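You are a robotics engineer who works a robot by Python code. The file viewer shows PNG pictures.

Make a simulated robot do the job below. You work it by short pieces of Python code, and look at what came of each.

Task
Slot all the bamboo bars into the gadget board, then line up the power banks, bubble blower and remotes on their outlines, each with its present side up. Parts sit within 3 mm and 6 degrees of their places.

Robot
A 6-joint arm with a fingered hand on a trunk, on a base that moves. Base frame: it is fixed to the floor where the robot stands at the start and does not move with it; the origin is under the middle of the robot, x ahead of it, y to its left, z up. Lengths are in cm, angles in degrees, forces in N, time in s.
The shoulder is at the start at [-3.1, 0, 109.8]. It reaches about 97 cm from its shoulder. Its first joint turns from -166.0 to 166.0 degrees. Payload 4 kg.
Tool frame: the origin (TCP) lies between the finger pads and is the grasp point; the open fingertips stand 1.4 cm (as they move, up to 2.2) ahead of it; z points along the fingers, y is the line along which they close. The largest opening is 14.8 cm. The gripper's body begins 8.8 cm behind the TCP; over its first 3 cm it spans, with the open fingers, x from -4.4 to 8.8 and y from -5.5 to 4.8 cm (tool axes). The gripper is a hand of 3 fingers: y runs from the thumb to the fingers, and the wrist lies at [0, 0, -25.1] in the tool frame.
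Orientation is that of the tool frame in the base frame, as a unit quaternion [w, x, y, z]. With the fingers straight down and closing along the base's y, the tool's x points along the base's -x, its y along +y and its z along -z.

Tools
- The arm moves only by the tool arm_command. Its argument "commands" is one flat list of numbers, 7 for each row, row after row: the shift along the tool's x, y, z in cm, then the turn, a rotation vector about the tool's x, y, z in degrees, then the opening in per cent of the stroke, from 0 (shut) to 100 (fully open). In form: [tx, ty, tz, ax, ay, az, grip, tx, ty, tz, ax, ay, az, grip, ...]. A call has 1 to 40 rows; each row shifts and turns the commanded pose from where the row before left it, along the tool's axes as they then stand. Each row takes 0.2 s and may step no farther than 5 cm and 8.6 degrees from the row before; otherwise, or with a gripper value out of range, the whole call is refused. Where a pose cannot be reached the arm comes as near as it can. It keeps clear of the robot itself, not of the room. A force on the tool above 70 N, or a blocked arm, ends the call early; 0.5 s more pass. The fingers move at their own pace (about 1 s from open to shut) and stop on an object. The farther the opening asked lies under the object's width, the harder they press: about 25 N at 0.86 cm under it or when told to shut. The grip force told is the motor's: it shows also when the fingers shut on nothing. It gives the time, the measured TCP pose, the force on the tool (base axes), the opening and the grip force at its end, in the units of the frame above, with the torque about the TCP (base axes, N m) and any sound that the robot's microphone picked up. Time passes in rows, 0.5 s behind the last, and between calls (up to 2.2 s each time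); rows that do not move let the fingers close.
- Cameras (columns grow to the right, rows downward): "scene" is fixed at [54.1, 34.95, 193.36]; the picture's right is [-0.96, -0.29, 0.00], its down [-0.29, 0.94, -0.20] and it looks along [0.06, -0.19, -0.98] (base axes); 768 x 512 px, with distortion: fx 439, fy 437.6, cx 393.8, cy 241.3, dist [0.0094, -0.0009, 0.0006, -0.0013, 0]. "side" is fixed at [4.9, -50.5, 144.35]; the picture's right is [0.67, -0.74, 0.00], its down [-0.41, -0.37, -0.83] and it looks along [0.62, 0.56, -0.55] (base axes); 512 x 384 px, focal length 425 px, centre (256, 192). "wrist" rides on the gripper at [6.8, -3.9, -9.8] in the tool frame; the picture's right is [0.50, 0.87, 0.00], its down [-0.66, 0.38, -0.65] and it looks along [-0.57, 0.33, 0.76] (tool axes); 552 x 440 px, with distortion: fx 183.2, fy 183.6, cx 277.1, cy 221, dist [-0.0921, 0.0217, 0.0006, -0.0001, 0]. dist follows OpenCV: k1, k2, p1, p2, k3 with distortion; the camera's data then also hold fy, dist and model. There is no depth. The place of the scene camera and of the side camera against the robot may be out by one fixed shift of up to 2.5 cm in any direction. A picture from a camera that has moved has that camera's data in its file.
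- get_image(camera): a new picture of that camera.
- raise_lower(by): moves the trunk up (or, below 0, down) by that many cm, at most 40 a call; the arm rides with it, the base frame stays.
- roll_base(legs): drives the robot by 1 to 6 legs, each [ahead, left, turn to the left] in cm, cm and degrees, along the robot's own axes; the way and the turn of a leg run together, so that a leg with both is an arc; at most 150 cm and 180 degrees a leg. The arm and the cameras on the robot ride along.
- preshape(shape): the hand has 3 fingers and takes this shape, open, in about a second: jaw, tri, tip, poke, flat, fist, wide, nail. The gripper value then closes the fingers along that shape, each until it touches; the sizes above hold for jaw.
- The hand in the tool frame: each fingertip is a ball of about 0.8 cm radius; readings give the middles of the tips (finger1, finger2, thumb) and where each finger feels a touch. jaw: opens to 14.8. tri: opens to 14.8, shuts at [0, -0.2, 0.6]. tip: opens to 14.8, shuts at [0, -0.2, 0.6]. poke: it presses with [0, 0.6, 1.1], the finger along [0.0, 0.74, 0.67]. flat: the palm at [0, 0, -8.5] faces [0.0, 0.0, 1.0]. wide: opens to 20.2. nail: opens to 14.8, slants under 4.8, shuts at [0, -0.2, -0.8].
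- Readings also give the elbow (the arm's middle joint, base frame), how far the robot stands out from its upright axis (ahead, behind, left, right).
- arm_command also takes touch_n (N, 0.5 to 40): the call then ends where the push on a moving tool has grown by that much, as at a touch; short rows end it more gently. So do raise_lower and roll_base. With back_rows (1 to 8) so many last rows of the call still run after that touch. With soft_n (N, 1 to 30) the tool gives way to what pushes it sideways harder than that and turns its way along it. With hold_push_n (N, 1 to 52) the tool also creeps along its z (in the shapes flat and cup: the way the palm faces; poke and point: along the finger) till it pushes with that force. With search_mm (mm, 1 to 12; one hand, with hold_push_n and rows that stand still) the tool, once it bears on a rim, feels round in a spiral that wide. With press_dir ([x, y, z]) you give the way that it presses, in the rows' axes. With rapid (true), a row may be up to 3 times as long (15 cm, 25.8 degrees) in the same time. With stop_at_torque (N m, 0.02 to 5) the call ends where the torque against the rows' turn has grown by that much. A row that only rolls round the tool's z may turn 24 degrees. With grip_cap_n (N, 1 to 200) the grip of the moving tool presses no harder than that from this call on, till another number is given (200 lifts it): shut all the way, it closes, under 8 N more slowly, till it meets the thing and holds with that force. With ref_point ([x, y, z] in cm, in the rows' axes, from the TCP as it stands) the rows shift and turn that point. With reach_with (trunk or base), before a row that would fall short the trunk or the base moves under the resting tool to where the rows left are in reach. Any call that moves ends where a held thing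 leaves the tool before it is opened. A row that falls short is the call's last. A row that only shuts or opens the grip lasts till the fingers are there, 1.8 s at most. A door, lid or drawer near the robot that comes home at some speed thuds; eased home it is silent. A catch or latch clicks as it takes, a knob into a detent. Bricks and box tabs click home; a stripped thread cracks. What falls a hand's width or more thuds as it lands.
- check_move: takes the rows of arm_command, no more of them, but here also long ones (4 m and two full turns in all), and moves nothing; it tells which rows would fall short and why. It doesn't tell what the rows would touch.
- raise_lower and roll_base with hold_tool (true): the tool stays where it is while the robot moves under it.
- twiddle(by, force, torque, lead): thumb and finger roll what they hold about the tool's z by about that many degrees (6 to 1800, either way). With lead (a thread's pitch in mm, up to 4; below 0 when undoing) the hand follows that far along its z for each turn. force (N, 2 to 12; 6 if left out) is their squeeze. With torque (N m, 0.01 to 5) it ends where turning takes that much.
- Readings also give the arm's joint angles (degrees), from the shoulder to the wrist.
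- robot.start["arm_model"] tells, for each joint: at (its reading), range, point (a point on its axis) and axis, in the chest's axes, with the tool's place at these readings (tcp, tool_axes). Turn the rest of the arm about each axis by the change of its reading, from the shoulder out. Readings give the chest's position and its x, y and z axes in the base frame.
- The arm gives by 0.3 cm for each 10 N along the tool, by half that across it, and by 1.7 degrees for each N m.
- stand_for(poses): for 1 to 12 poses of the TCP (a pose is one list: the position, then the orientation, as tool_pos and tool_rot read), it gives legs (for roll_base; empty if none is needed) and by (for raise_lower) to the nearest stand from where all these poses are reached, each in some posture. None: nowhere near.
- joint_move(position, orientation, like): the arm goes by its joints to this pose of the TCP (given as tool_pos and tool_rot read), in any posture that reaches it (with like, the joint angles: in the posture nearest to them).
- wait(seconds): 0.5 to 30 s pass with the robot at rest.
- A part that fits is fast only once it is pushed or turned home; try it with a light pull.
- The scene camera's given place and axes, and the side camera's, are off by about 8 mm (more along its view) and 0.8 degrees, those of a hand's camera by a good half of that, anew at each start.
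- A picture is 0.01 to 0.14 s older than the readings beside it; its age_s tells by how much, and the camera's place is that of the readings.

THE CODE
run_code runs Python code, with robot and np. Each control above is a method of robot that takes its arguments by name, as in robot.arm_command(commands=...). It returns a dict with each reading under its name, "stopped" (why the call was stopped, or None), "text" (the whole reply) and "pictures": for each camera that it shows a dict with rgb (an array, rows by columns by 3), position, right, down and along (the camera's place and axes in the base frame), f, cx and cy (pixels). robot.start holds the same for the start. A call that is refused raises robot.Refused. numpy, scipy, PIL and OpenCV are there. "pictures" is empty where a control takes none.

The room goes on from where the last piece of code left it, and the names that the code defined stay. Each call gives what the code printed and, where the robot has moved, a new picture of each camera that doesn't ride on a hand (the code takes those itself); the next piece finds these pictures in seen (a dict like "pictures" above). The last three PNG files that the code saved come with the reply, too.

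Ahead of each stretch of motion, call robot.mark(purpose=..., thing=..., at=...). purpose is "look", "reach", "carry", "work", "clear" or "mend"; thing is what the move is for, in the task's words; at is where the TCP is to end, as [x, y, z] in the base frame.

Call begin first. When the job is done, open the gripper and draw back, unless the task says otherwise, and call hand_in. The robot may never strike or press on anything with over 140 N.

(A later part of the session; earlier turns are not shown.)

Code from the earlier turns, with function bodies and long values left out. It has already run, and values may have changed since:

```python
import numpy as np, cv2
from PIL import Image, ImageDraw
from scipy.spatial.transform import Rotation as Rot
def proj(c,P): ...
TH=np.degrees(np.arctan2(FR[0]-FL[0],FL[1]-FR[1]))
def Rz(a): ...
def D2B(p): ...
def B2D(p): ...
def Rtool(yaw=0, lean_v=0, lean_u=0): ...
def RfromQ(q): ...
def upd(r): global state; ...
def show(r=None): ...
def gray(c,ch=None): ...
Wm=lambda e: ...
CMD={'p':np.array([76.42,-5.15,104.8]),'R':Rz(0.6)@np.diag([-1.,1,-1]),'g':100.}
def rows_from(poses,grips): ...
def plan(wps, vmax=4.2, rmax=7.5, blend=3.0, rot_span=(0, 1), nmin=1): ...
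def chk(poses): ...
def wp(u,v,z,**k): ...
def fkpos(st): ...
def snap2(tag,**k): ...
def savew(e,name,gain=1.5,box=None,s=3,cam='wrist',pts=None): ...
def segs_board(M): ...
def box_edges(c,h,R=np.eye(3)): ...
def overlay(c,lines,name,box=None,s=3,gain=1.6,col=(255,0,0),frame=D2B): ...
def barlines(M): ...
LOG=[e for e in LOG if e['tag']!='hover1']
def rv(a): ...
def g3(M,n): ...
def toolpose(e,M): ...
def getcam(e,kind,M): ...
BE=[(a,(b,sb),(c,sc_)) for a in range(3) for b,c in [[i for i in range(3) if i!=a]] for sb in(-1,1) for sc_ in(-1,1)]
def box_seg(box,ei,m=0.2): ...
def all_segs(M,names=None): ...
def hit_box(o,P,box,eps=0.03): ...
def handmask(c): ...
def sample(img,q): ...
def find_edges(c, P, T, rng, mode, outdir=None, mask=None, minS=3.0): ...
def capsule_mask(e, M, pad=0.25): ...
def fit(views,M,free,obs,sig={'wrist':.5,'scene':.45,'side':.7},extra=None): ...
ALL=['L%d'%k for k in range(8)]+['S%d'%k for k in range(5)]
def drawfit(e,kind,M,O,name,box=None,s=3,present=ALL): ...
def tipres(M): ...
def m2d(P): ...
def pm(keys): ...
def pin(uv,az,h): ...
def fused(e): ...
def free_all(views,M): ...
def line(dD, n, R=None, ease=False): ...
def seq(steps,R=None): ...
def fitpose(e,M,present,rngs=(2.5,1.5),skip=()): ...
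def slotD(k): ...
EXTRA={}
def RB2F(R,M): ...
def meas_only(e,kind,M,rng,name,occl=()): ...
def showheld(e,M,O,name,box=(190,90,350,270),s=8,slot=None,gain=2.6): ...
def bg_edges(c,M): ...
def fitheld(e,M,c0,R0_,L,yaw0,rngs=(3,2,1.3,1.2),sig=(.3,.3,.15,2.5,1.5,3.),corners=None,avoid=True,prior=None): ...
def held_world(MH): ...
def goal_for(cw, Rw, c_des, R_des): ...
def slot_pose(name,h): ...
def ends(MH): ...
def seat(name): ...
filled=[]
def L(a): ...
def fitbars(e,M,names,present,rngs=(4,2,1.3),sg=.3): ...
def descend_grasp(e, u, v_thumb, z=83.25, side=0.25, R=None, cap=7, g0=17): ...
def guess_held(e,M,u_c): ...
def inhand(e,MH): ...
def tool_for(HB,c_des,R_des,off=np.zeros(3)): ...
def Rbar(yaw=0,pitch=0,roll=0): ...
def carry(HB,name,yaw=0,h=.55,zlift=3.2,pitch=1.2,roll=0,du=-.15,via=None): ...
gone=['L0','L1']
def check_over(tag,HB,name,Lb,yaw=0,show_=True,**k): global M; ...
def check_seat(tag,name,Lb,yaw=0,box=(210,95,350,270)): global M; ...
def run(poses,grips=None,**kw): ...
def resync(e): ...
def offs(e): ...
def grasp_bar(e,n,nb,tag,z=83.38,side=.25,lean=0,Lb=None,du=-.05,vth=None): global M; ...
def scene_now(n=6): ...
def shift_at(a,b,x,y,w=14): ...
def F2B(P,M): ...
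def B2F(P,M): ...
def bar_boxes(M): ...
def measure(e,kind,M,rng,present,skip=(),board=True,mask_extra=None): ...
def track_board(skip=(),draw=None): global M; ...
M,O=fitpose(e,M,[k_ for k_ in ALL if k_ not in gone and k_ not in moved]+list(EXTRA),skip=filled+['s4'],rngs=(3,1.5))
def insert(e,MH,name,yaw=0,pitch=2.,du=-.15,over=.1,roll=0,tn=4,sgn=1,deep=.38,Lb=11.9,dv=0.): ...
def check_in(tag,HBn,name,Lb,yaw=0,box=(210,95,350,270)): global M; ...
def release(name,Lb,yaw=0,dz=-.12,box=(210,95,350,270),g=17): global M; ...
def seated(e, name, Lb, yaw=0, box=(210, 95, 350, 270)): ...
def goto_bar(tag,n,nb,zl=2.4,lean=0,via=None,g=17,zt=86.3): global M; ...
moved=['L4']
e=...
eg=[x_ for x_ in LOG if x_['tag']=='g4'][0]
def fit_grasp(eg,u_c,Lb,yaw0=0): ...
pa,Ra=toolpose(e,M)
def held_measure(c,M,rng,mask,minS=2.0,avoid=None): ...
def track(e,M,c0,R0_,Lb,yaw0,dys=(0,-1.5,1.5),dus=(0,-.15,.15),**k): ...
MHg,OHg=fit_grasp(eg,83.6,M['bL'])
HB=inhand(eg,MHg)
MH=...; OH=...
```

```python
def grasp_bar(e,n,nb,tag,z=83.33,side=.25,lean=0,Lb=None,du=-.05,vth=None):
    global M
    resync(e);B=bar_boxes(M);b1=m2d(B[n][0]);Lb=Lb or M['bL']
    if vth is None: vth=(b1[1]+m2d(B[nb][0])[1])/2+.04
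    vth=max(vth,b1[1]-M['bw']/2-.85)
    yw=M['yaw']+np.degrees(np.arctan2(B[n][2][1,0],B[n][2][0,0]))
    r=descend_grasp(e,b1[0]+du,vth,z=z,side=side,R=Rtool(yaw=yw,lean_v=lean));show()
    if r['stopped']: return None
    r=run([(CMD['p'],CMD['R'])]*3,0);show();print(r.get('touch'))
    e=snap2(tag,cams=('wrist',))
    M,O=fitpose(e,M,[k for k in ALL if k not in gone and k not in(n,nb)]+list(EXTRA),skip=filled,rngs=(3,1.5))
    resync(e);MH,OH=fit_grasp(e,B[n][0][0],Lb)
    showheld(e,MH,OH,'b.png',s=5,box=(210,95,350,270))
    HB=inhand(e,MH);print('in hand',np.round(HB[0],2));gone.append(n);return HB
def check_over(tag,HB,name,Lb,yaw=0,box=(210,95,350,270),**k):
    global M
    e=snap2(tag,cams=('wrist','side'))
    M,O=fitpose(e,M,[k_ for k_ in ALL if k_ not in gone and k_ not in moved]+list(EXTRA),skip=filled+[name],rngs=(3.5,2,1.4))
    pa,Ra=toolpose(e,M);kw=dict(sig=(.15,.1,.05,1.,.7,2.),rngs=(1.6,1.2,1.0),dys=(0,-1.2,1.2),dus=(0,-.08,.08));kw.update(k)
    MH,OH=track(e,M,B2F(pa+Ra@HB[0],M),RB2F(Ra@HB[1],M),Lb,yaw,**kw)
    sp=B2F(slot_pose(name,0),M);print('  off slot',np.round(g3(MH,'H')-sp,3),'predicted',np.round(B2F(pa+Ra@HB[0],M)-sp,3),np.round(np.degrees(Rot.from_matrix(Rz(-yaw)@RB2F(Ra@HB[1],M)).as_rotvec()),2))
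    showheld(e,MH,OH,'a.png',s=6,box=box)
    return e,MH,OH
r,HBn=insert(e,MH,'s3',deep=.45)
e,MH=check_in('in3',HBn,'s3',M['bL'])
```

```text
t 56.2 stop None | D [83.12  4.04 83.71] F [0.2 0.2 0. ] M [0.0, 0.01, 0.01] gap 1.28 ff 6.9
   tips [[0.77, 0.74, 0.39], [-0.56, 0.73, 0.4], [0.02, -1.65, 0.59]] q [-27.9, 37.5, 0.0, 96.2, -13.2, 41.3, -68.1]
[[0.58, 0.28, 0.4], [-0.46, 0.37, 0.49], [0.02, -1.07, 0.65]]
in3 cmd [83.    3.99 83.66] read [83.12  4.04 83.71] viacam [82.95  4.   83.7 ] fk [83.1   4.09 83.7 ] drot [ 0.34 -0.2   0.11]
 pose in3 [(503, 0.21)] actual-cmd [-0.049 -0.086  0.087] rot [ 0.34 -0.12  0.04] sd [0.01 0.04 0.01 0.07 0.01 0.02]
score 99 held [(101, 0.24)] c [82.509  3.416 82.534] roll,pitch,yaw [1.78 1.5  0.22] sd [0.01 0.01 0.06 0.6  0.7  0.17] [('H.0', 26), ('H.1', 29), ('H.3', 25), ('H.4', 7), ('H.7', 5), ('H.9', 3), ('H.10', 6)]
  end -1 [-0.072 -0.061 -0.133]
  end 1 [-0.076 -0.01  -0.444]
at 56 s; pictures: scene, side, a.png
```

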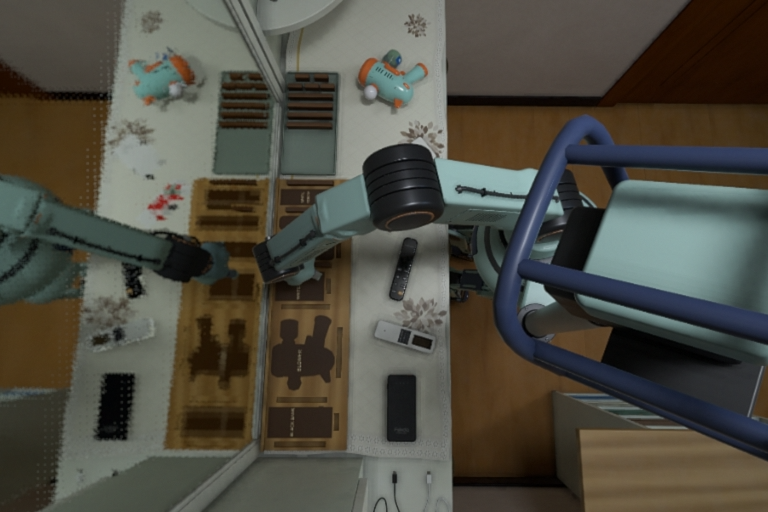

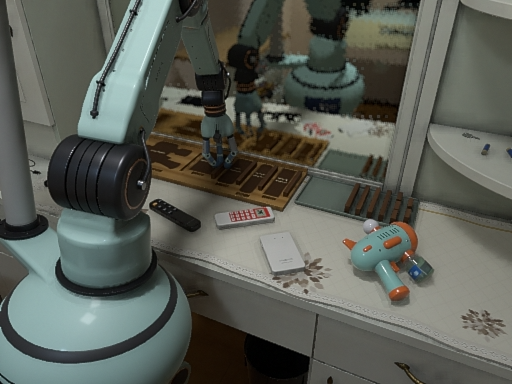

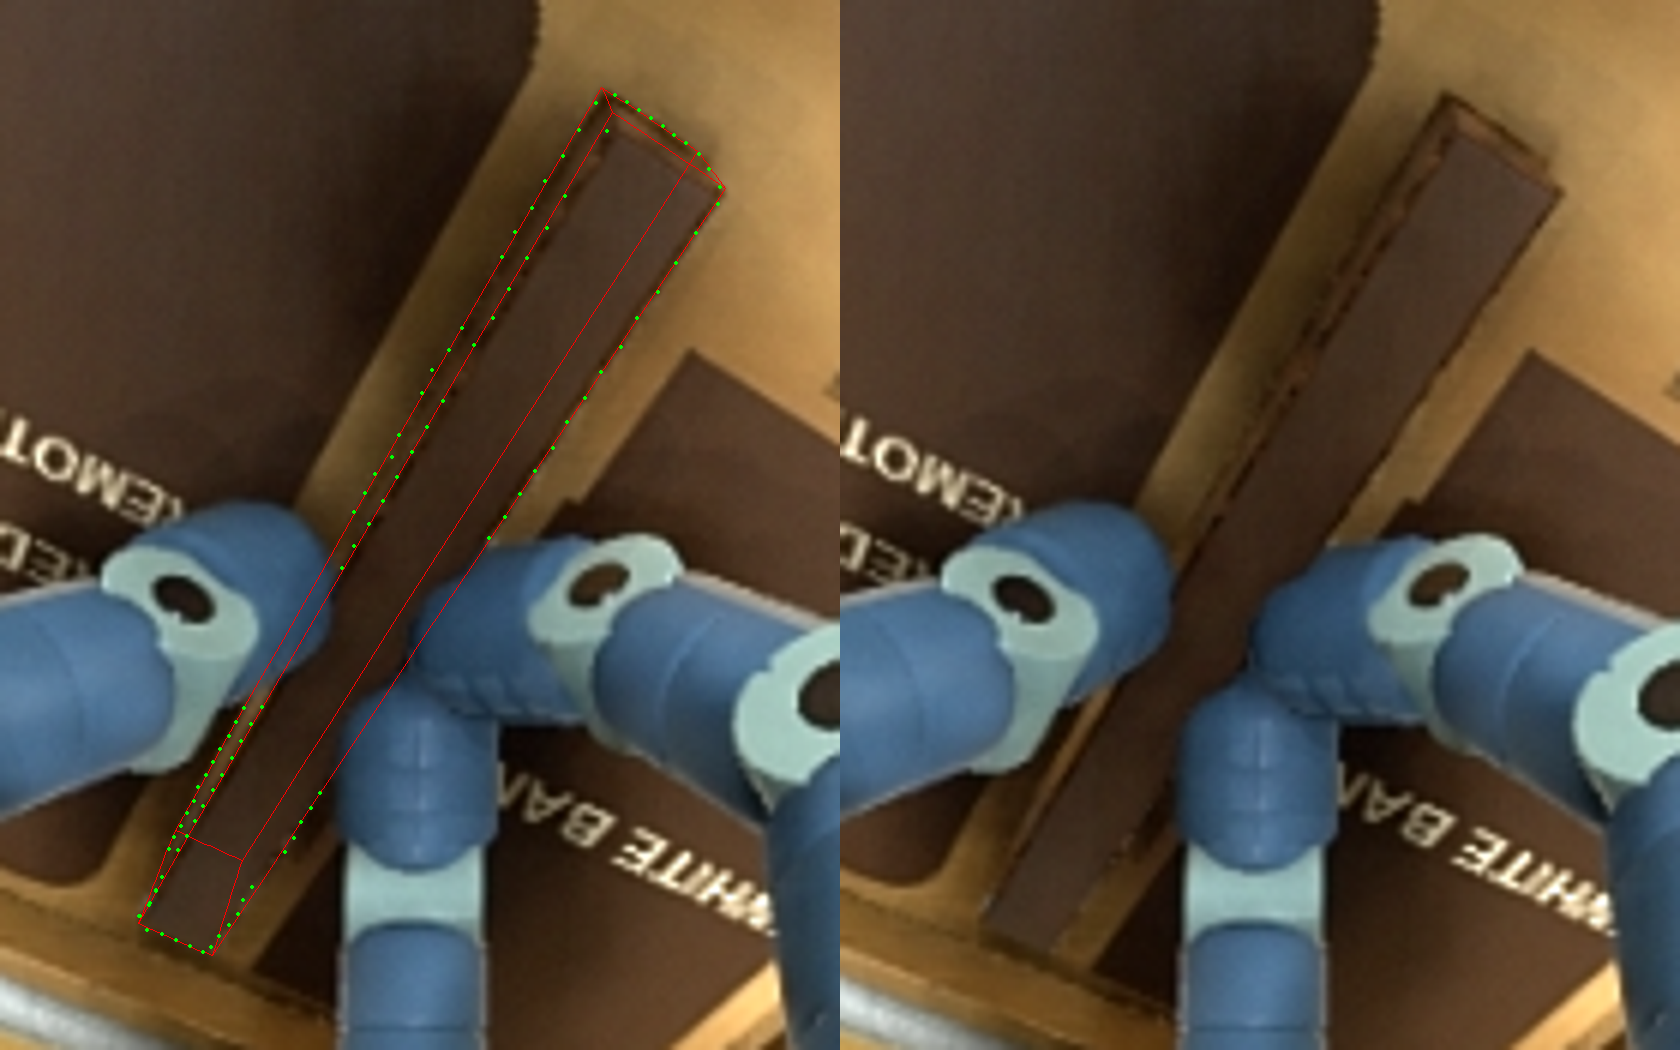

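```python
import shutil
e,ok=release('s3',M['bL']);shutil.copy('a.png','d.png')
if ok.get('H.3',(0,9))[0]>=24 and ok['H.3'][1]<1.0:
    seat('s3');resync(e)
    M['bdv4']=-.25
    e=goto_bar('hov5','L4',['L5'])
    HB=grasp_bar(e,'L4','L5','g5');moved=['L5']
    if HB is not None:
        r=carry(HB,'s2',pitch=2);show()
        e,MH,OH=check_over('over2',HB,'s2',M['bL'])
    Image.open('d.png').save('c.png')
```

```text
t 57.7 stop None | D [83.13  4.04 83.71] F [ 0.3  0.7 -0.4] M [-0.03, 0.0, 0.0] gap 2.58 ff 0.0
   tips [[1.75, 1.02, 0.66], [-1.66, 1.01, 0.61], [-0.06, -2.09, 0.53]] q [-27.9, 37.5, 0.0, 96.2, -13.2, 41.3, -68.1]
rels329 cmd [83.    3.99 83.74] read [83.13  4.04 83.71] viacam [82.96  4.   83.71] fk [83.1   4.1  83.71] drot [ 0.34 -0.2   0.11]
 pose rels329 [(488, 0.21)] actual-cmd [-0.057 -0.082 -0.075] rot [ 0.3  -0.07  0.08] sd [0.01 0.03 0.01 0.07 0.01 0.02]
Traceback (most recent call last):
  File "code50", line 3, in <module>
    e,ok=release('s3',M['bL']);shutil.copy('a.png','d.png')
         ~~~~~~~^^^^^^^^^^^^^^
  File "code45", line 8, in release
    ok=seated(e,name,Lb,yaw,box);return e,ok
  File "code45", line 22, in seated
    for nme,t,q,n in O: out[nme]=(len(t),round(float(np.median(np.abs(np.sum((proj(c,F2B(S[nme][0]+t[:,None]*(S[nme][1]-S[nme][0]),M2))-q)*n,1)))),2))
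        ^^^^^^^^^
ValueError: too many values to unpack (expected 4)
at 58 s; pictures: scene, side, a.png
```

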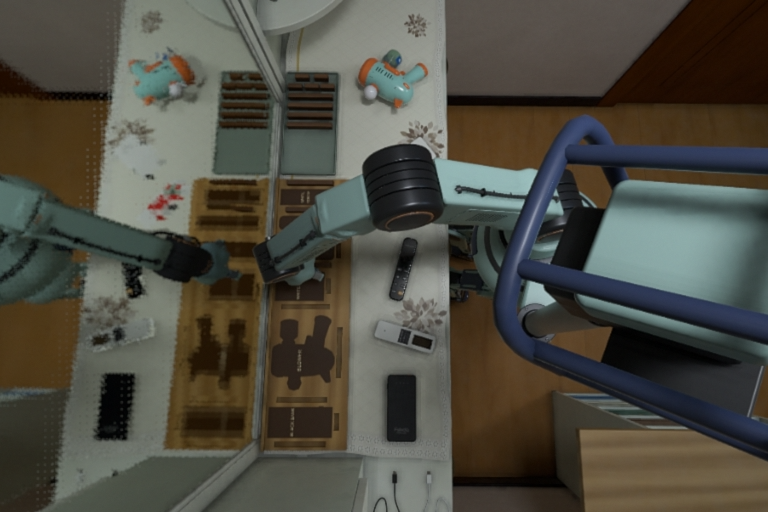

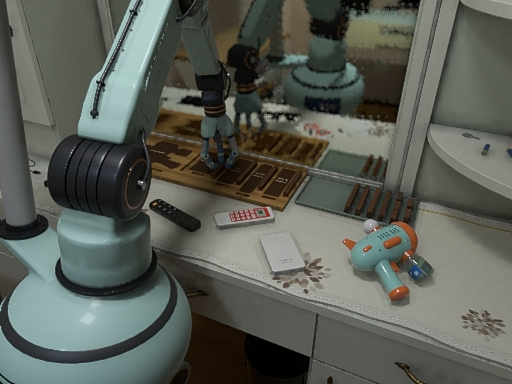

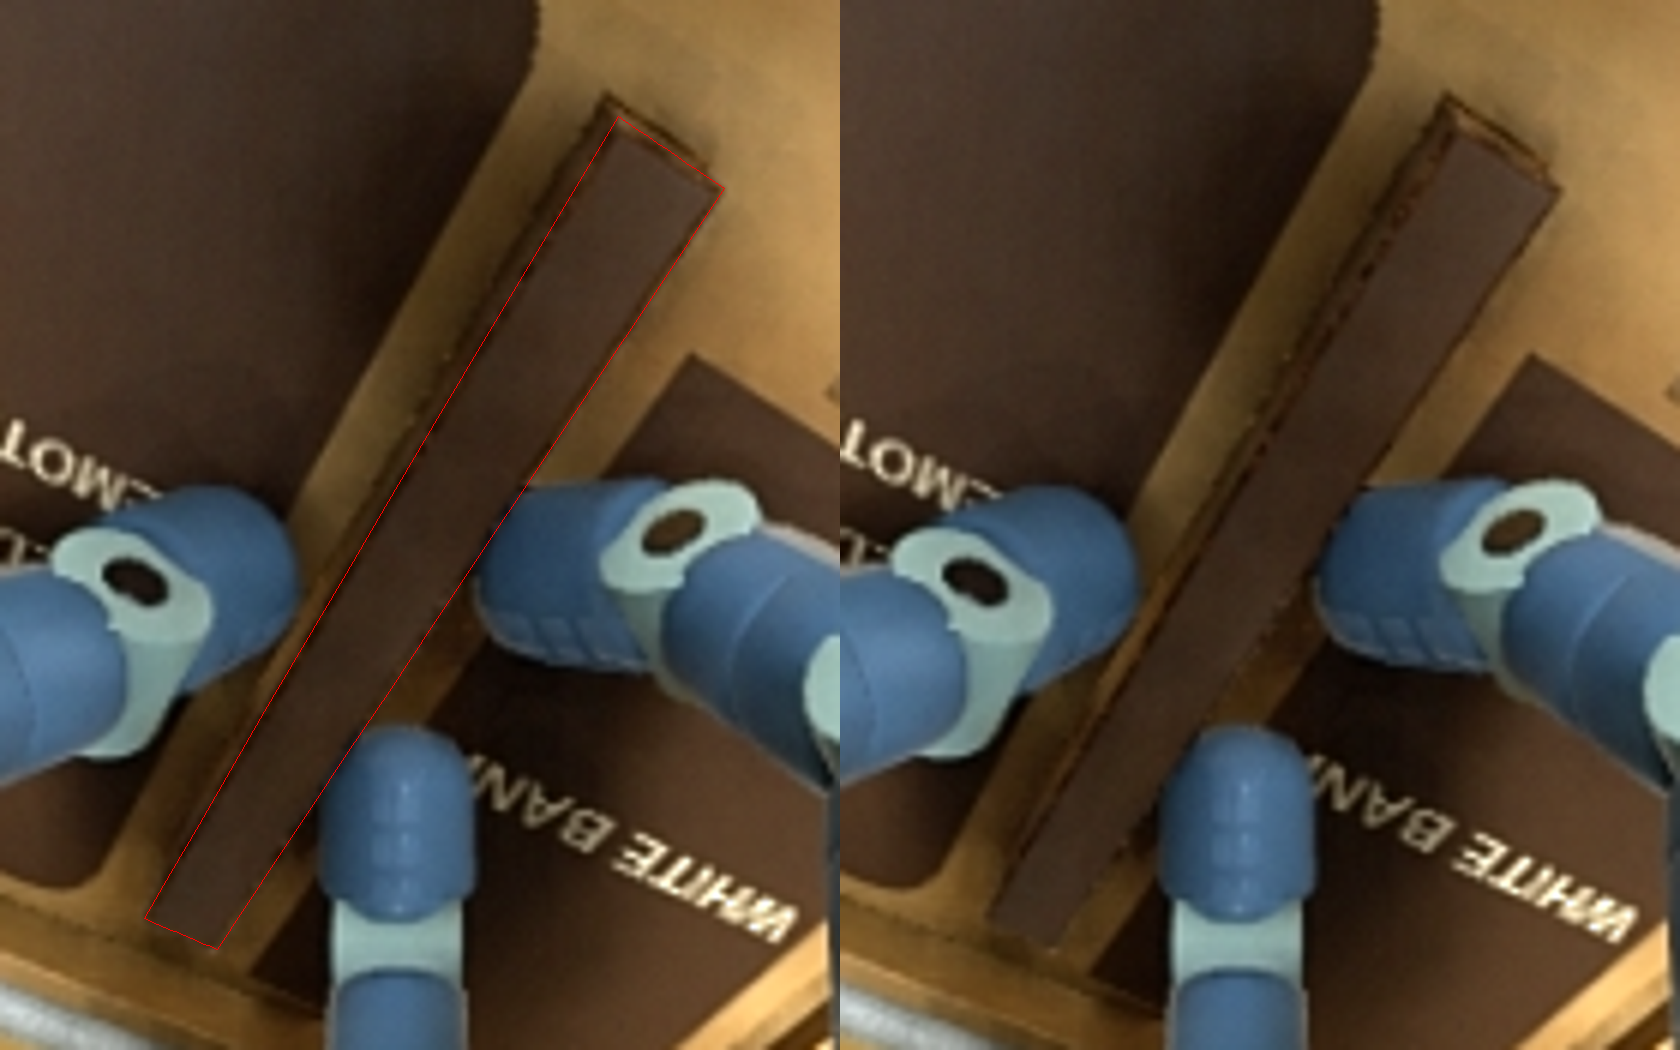

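```python
def seated(e,name,Lb,yaw=0,box=(210,95,350,270)):
    cs=B2F(slot_pose(name,-.7),M);c=getcam(e,'wrist',M);Ln=box_edges(cs,np.array([Lb,M['bw'],M['bh']])/2,Rz(yaw))
    top=[l for l in Ln if min(l[0][2],l[1][2])>cs[2]]
    im=overlay(c,top,None,box,6,gain=2.6,frame=lambda P:F2B(P,M))
    raw=Image.fromarray(np.clip(c['rgb'][box[1]:box[3],box[0]:box[2]]*2.6,0,255).astype(np.uint8)).resize(im.size,Image.BICUBIC)
    o=Image.new('RGB',(im.size[0]*2,im.size[1]));o.paste(im,(0,0));o.paste(raw,(im.size[0],0));o.save('a.png')
    M2=dict(M);M2['HL']=Lb;M2['Hyaw0']=yaw
    for a in 'xyz': M2['Hr'+a]=0.
    M2['Hx'],M2['Hy'],M2['Hz']=cs
    a_=c['rgb'];mask=(cv2.dilate(((a_[...,2]>a_[...,0]*1.2+2)&(a_[...,2]>15)).astype(np.uint8),np.ones((5,5),np.uint8))>0)|capsule_mask(e,M,-.25)
    O=[o for o in held_measure(c,M2,1.8,mask) if (BE[int(o[0][2:])][0]!=2 and BE[int(o[0][2:])][2]==(2,1))]
    S=all_segs(M2,set(o[0] for o in O));out={}
    for nme,t,q,n,_ in O: out[nme]=(len(t),round(float(np.median(np.abs(np.sum((proj(c,F2B(S[nme][0]+t[:,None]*(S[nme][1]-S[nme][0]),M2))-q)*n,1)))),2))
    print('  seated top edges',out);return out
e=LOG[-1];seated(e,'s3',M['bL'])
seat('s3');resync(e)
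M['bdv4']=-.25
e=goto_bar('hov5','L4',['L5'])
HB=grasp_bar(e,'L4','L5','g5');moved=['L5']
if HB is not None:
    r=carry(HB,'s2',pitch=2);show()
    e,MH,OH=check_over('over2',HB,'s2',M['bL'])
```

```text
seated top edges {'H.1': (36, 0.62), 'H.3': (27, 0.2), 'H.7': (4, 0.54)}
14 every row is in reach
t 60.7 stop None | D [ 84.3  -34.2   85.26] F [-0.7 -0.4  0.2] M [0.0, -0.02, 0.0] gap 2.58 ff 0.1
   tips [[1.75, 1.02, 0.66], [-1.66, 1.01, 0.61], [-0.06, -2.09, 0.53]] q [12.9, 43.8, 0.0, 77.7, 2.6, 49.6, -120.5]
 board [(502, 0.12)] Fx 0.105 Fy -0.074 dyaw 0.337 [0.012 0.012 0.033]
hov5 cmd [ 84.05 -34.13  84.9 ] read [ 84.3  -34.2   85.26] viacam [ 84.14 -33.96  85.03] fk [ 84.26 -34.01  85.13] drot [-0.19 -0.26 -0.14]
 pose hov5 [(748, 0.14)] actual-cmd [0.209 0.09  0.279] rot [-0.23 -0.17 -0.18] sd [0.01 0.03 0.01 0.06 0.01 0.01]
 bars [(78, 0.18)] {'bdu4': (0.02, 0.04), 'bdv4': (-0.09, 0.01), 'bdy4': (0.02, 0.17), 'bdu5': (-0.01, 0.06), 'bdv5': (0.03, 0.02), 'bdy5': (-0.0, 0.29)}
t 62.3 stop None | D [ 84.06 -33.56  83.33] F [ 0.6 -0.3  0.2] M [-0.03, 0.0, 0.02] gap 2.58 ff 0.1
   tips [[1.75, 1.02, 0.66], [-1.66, 1.01, 0.61], [-0.06, -2.09, 0.53]] q [12.5, 45.0, 0.0, 78.9, 2.5, 47.2, -120.7]
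t 63.6 stop None | D [ 84.06 -33.58  83.35] F [-0.  -0.1  0.8] M [0.01, 0.0, 0.03] gap 1.51 ff 7.3
   tips [[0.7, 0.58, 0.4], [-0.72, 0.65, 0.29], [-0.03, -1.72, 0.53]] q [12.5, 44.9, 0.0, 78.9, 2.6, 47.2, -120.7]
[[0.6, 0.14, 0.38], [-0.56, 0.16, 0.46], [-0.02, -1.19, 0.5]]
g5 cmd [ 84.06 -33.46  83.33] read [ 84.06 -33.58  83.35] viacam [ 84.   -33.56  83.31] fk [ 84.1  -33.51  83.36] drot [-0.08 -0.24  0.29]
 pose g5 [(690, 0.21)] actual-cmd [-0.011 -0.115 -0.006] rot [-0.29 -0.14  0.28] sd [0.   0.03 0.01 0.05 0.   0.01]
score 93 held [(94, 0.23)] c [ 83.414 -34.058  82.079] roll,pitch,yaw [ 3.83 -0.   -0.28] sd [0.01 0.01 0.03 0.62 0.36 0.15] [('H.0', 26), ('H.1', 22), ('H.3', 25), ('H.4', 7), ('H.7', 4), ('H.9', 3), ('H.10', 7)]
in hand [ 0.06 -0.54  1.25]
17 every row is in reach
t 67.2 stop None | D [82.78 14.46 84.85] F [ 0.2  0.4 -0.5] M [0.04, 0.01, -0.01] gap 1.33 ff 6.8
   tips [[0.7, 0.58, 0.4], [-0.72, 0.65, 0.29], [-0.03, -1.72, 0.53]] q [-37.9, 40.2, 0.0, 89.5, -11.3, 47.0, -61.1]
over2 cmd [82.59 14.35 84.53] read [82.78 14.46 84.85] viacam [82.57 14.16 84.88] fk [82.72 14.44 84.86] drot [ 0.33  0.09 -0.22]
 pose over2 [(438, 0.2)] actual-cmd [-0.069 -0.096  0.303] rot [ 0.36  0.32 -0.24] sd [0.01 0.05 0.01 0.08 0.01 0.02]
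score 91 held [(77, 0.25)] c [82.286 13.69  83.583] roll,pitch,yaw [1.51 3.05 0.27] sd [0.01 0.02 0.04 0.68 0.41 0.16] [('H.0', 1), ('H.1', 31), ('H.3', 26), ('H.4', 7), ('H.7', 4), ('H.9', 3), ('H.10', 5)]
  off slot [-0.27  -0.148  0.759] predicted [-0.244 -0.135  0.8  ] [ 0.37  2.32 -0.23]
at 67 s; pictures: scene, side, c.png, b.png, a.png
```

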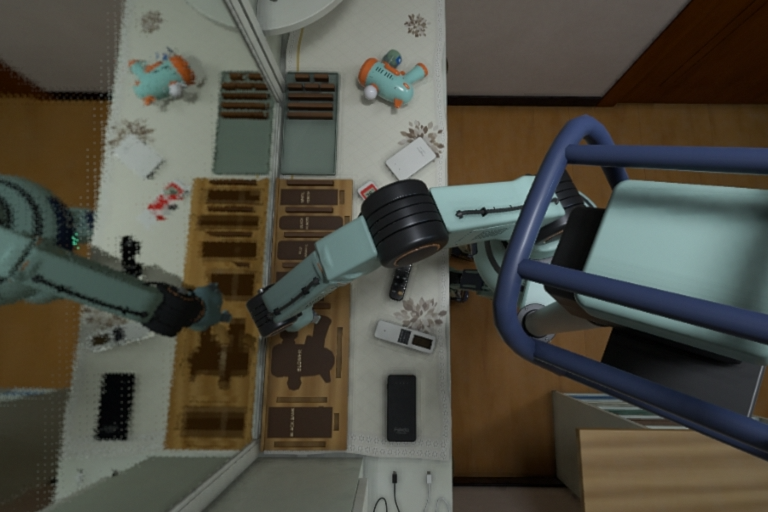

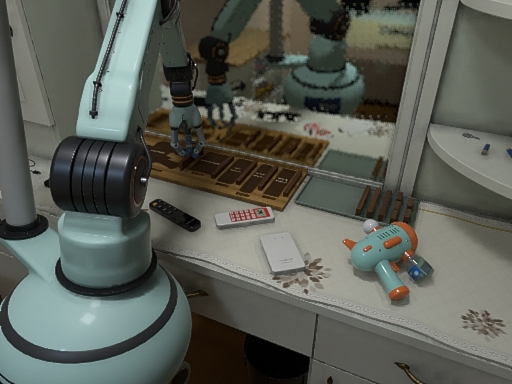

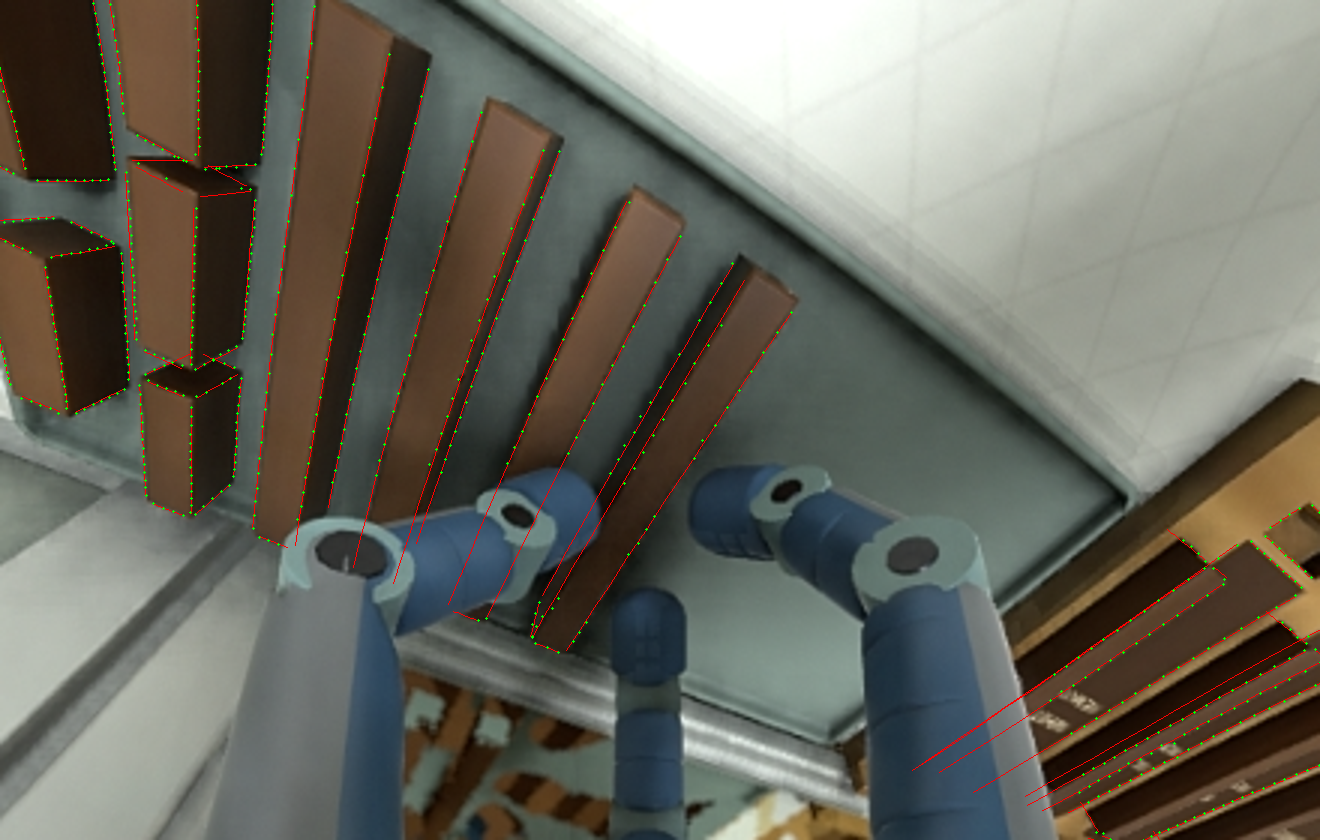

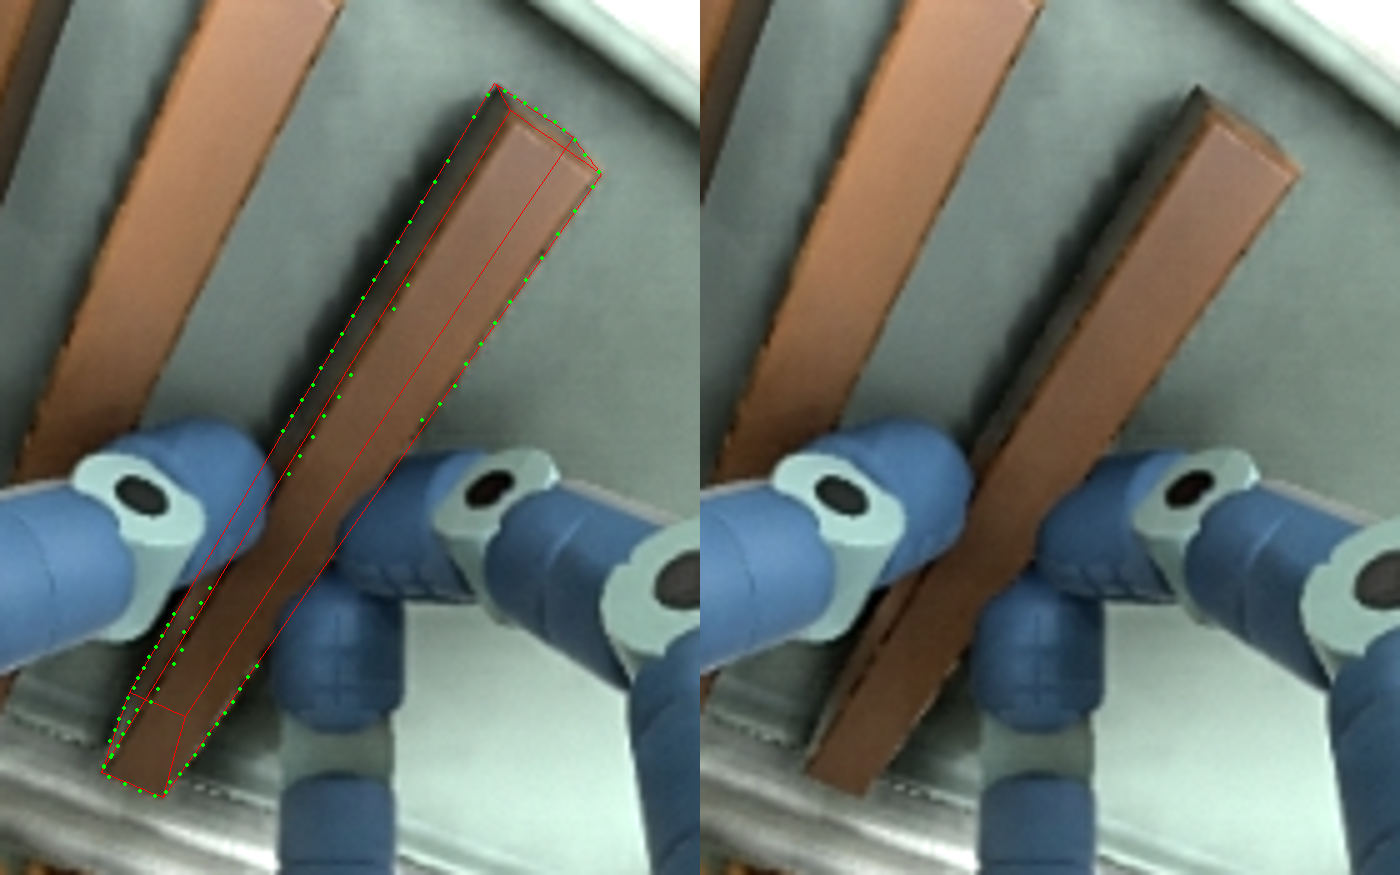

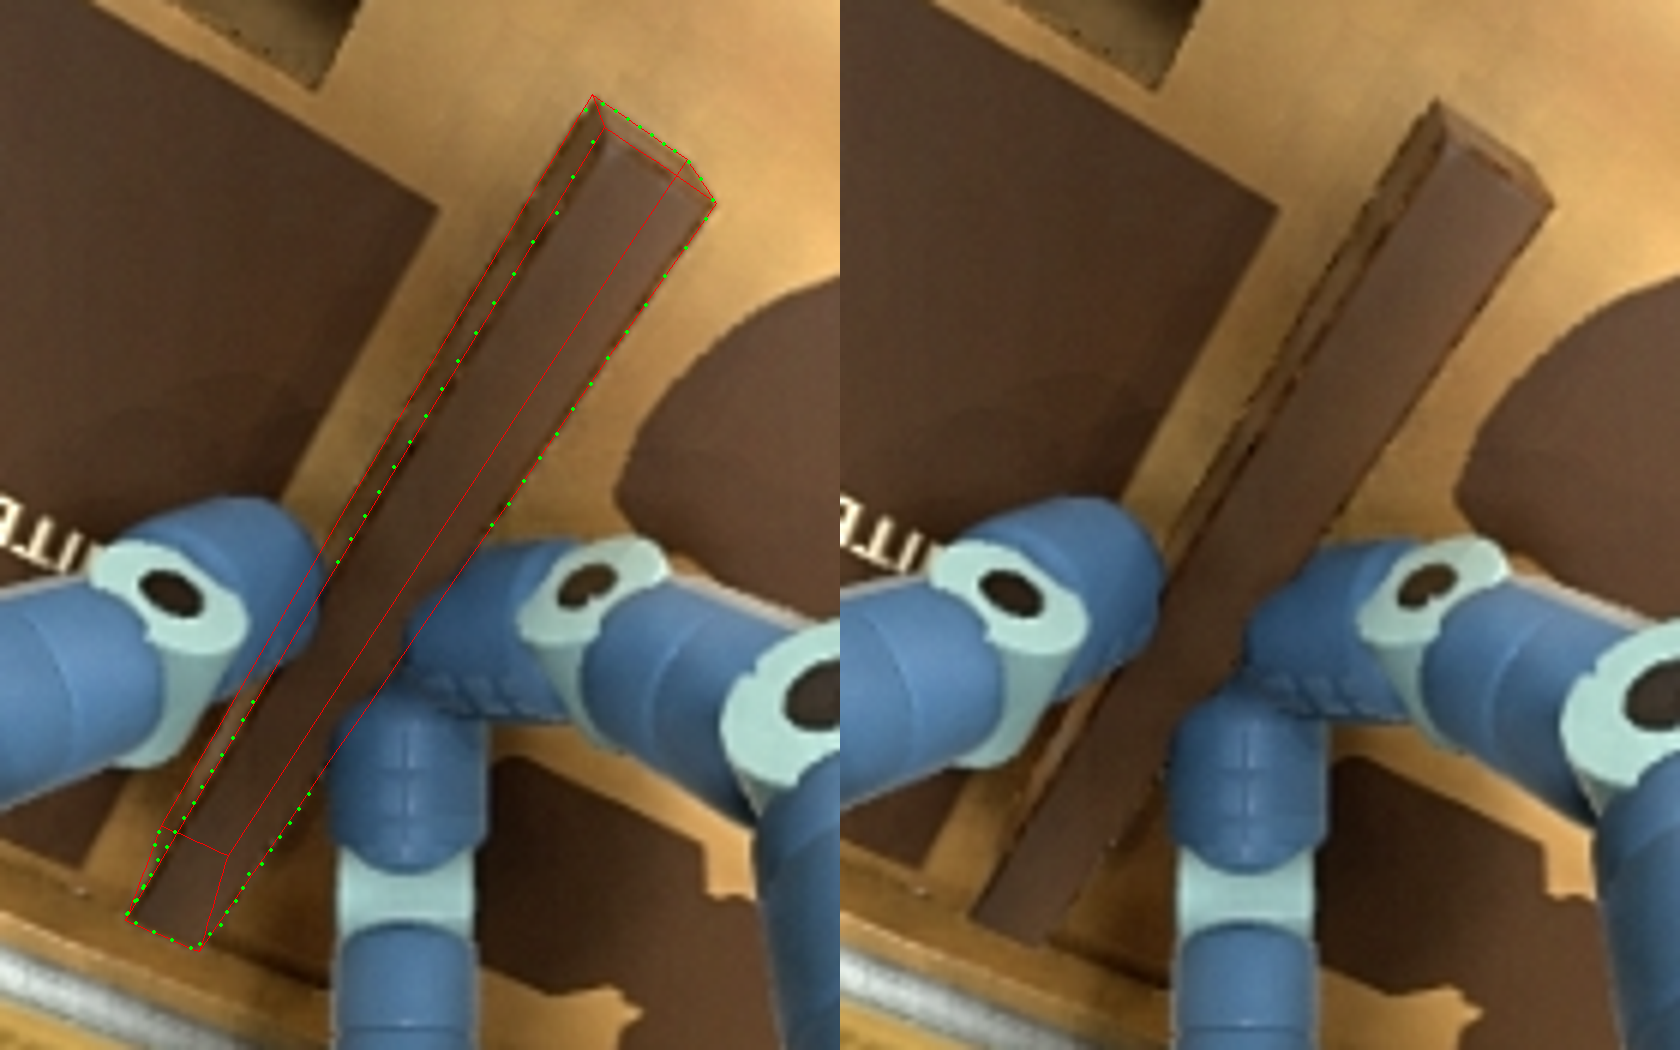

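```python
r,HBn=insert(e,MH,'s2',deep=.45,dv=.04)
e,MH=check_in('in2',HBn,'s2',M['bL'])
```

```text
t 69.5 stop None | D [82.91 14.6  83.64] F [ 1.  -0.5  0.5] M [0.01, 0.01, -0.02] gap 1.33 ff 7.2
   tips [[0.7, 0.58, 0.4], [-0.72, 0.65, 0.29], [-0.03, -1.72, 0.53]] q [-39.0, 41.3, 0.0, 90.3, -15.3, 44.4, -56.7]
[[0.49, 0.23, 0.44], [-0.5, 0.2, 0.58], [0.04, -1.17, 0.55]]
in2 cmd [82.79 14.47 83.61] read [82.91 14.6  83.64] viacam [82.79 14.65 83.51] fk [82.89 14.72 83.56] drot [-0.07 -0.06  0.26]
 pose in2 [(410, 0.2)] actual-cmd [-0.02   0.018  0.   ] rot [-0.16  0.11  0.17] sd [0.01 0.04 0.01 0.07 0.01 0.02]
score 114 held [(104, 0.18)] c [82.53  13.856 82.437] roll,pitch,yaw [-0.77  2.4   0.04] sd [0.01 0.01 0.06 0.62 0.71 0.17] [('H.0', 27), ('H.1', 29), ('H.3', 26), ('H.4', 7), ('H.7', 4), ('H.9', 4), ('H.10', 7)]
  end -1 [-0.065  0.001 -0.137]
  end 1 [-0.075  0.007 -0.635]
at 70 s; pictures: scene, side, a.png
```

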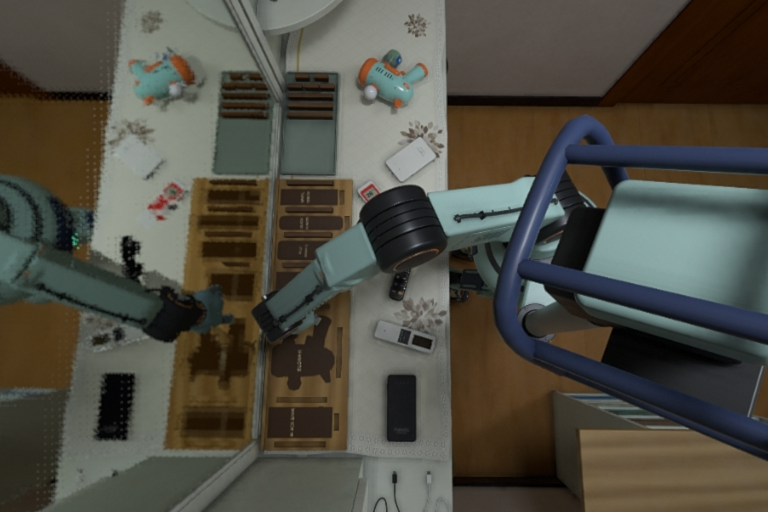

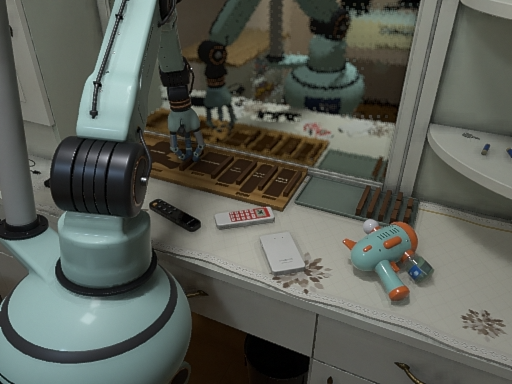

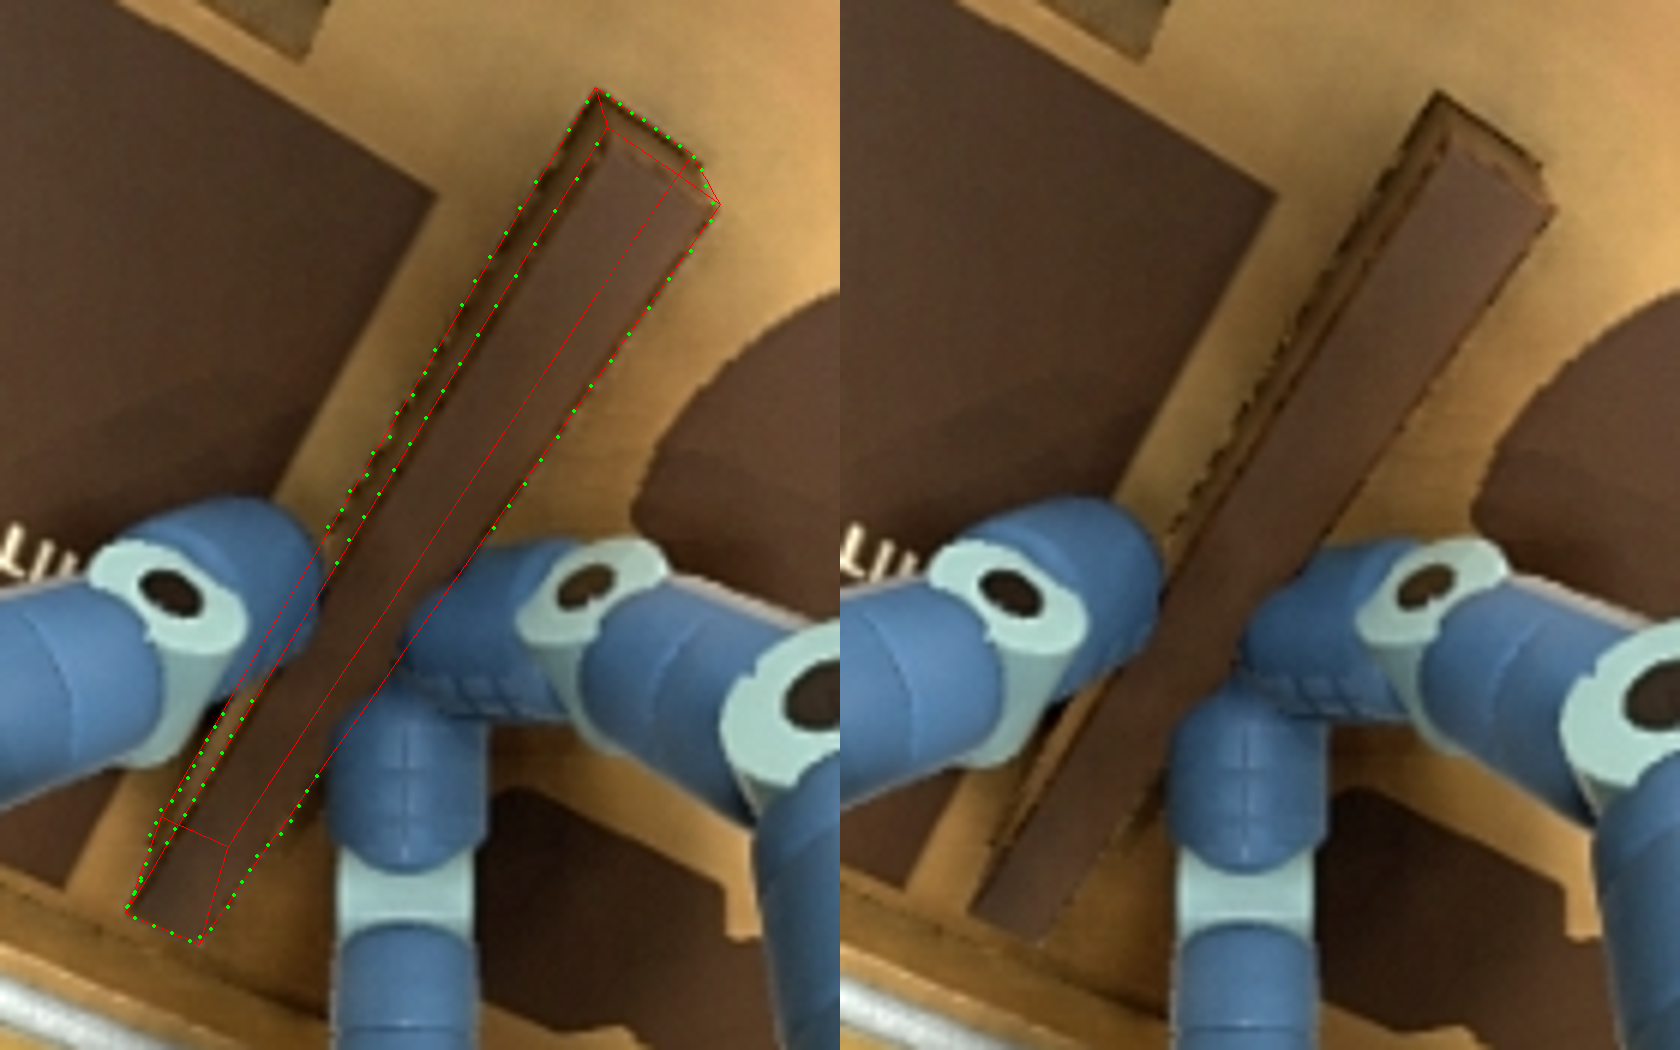

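```python
e,ok=release('s2',M['bL']);shutil.copy('a.png','d.png')
if ok.get('H.3',(0,9))[0]>=22 and ok['H.3'][1]<1.0:
    seat('s2');resync(e)
    M['bdv5']=-.15
    e=goto_bar('hov6','L5',['L6'])
    HB=grasp_bar(e,'L5','L6','g6');moved=['L6']
    if HB is not None:
        r=carry(HB,'s1',pitch=1.5,h=.5);show()
        e,MH,OH=check_over('over1',HB,'s1',M['bL'])
        savew(e,'b.png',1.8)
    Image.open('d.png').save('c.png')
```

```text
t 71.2 stop None | D [82.87 14.61 83.73] F [-1.1  0.5  0.2] M [0.04, -0.01, -0.02] gap 2.47 ff 0.1
   tips [[1.81, 1.03, 0.62], [-1.78, 1.0, 0.64], [-0.02, -2.08, 0.56]] q [-39.0, 41.2, 0.0, 90.3, -15.3, 44.4, -56.7]
rels234 cmd [82.79 14.47 83.69] read [82.87 14.61 83.73] viacam [82.8  14.52 83.73] fk [82.93 14.74 83.66] drot [-0.07 -0.06  0.26]
 pose rels234 [(413, 0.2)] actual-cmd [-0.113  0.016 -0.057] rot [-0.18  0.1   0.22] sd [0.01 0.04 0.01 0.07 0.01 0.02]
  seated top edges {'H.1': (31, 1.04), 'H.3': (36, 0.44), 'H.7': (4, 0.18)}
17 every row is in reach
t 74.6 stop None | D [ 84.22 -36.72  84.75] F [0.8 0.1 0.5] M [-0.01, -0.02, -0.04] gap 2.48 ff 0.1
   tips [[1.81, 1.03, 0.62], [-1.78, 1.0, 0.64], [-0.02, -2.08, 0.56]] q [15.3, 45.9, 0.0, 74.3, 3.5, 51.0, -123.6]
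 board [(462, 0.11)] Fx 0.107 Fy -0.061 dyaw 0.322 [0.012 0.013 0.033]
hov6 cmd [ 84.04 -36.87  84.9 ] read [ 84.22 -36.72  84.75] viacam [ 83.91 -36.74  84.66] fk [ 84.05 -36.66  84.71] drot [ 0.41 -0.4  -0.03]
 pose hov6 [(640, 0.18)] actual-cmd [ 0.049  0.122 -0.107] rot [ 0.13 -0.44 -0.05] sd [0.01 0.04 0.01 0.07 0.01 0.01]
 bars [(85, 0.16)] {'bdu5': (0.01, 0.01), 'bdv5': (-0.13, 0.01), 'bdy5': (0.07, 0.15), 'bdu6': (0.0, 0.01), 'bdv6': (0.04, 0.02), 'bdy6': (0.44, 0.3)}
t 76.1 stop None | D [ 84.28 -36.4   83.41] F [-0.1 -0.3 -0.5] M [0.0, -0.03, -0.01] gap 2.48 ff 0.1
   tips [[1.81, 1.03, 0.62], [-1.78, 1.0, 0.64], [-0.02, -2.08, 0.56]] q [14.8, 47.3, 0.0, 74.0, 3.1, 50.2, -122.8]
t 77.4 stop None | D [ 84.26 -36.39  83.4 ] F [-0.2 -0.3 -0.2] M [0.02, 0.03, 0.0] gap 1.32 ff 7.0
   tips [[0.85, 0.72, 0.35], [-0.6, 0.74, 0.36], [-0.01, -1.63, 0.67]] q [14.8, 47.3, 0.0, 74.0, 3.1, 50.2, -122.8]
[[0.82, 0.2, 0.42], [-0.67, 0.3, 0.5], [-0.01, -0.95, 0.52]]
g6 cmd [ 84.06 -36.32  83.33] read [ 84.26 -36.39  83.4 ] viacam [ 84.14 -36.33  83.28] fk [ 84.19 -36.31  83.32] drot [ 0.1   0.13 -0.1 ]
 pose g6 [(673, 0.18)] actual-cmd [ 0.147 -0.049 -0.02 ] rot [ 0.05  0.06 -0.12] sd [0.01 0.04 0.01 0.06 0.01 0.02]
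score 93 held [(100, 0.25)] c [ 83.407 -36.717  82.063] roll,pitch,yaw [ 4.92  0.14 -0.37] sd [0.01 0.01 0.03 0.66 0.35 0.16] [('H.0', 28), ('H.1', 27), ('H.3', 25), ('H.4', 7), ('H.7', 4), ('H.9', 3), ('H.10', 6)]
in hand [ 0.2  -0.4   1.25]
23 every row is in reach
t 82.2 stop None | D [82.44 36.4  84.75] F [ 0.4  0.6 -0.2] M [0.02, 0.02, 0.0] gap 1.37 ff 7.4
   tips [[0.85, 0.67, 0.27], [-0.55, 0.72, 0.39], [-0.01, -1.63, 0.67]] q [-56.1, 59.2, 0.0, 54.0, -11.3, 66.4, -45.8]
over1 cmd [82.51 36.25 84.48] read [82.44 36.4  84.75] viacam [82.3  36.35 84.68] fk [82.48 36.43 84.72] drot [-0.13  0.03  0.17]
 pose over1 [(63, 0.15)] actual-cmd [ 0.072 -0.063  0.204] rot [-0.22 -0.05 -0.08] sd [0.01 0.17 0.02 0.18 0.03 0.09]
score 75 held [(70, 0.17)] c [82.474 35.71  83.487] roll,pitch,yaw [-0.05  1.32 -0.16] sd [0.01 0.01 0.04 0.65 0.42 0.16] [('H.0', 3), ('H.1', 26), ('H.3', 25), ('H.4', 2), ('H.7', 4), ('H.9', 3), ('H.10', 7)]
  off slot [-0.082 -0.143  0.663] predicted [-0.093 -0.116  0.656] [-0.22  1.45 -0.08]
at 82 s; pictures: scene, side, a.png, b.png, c.png
```

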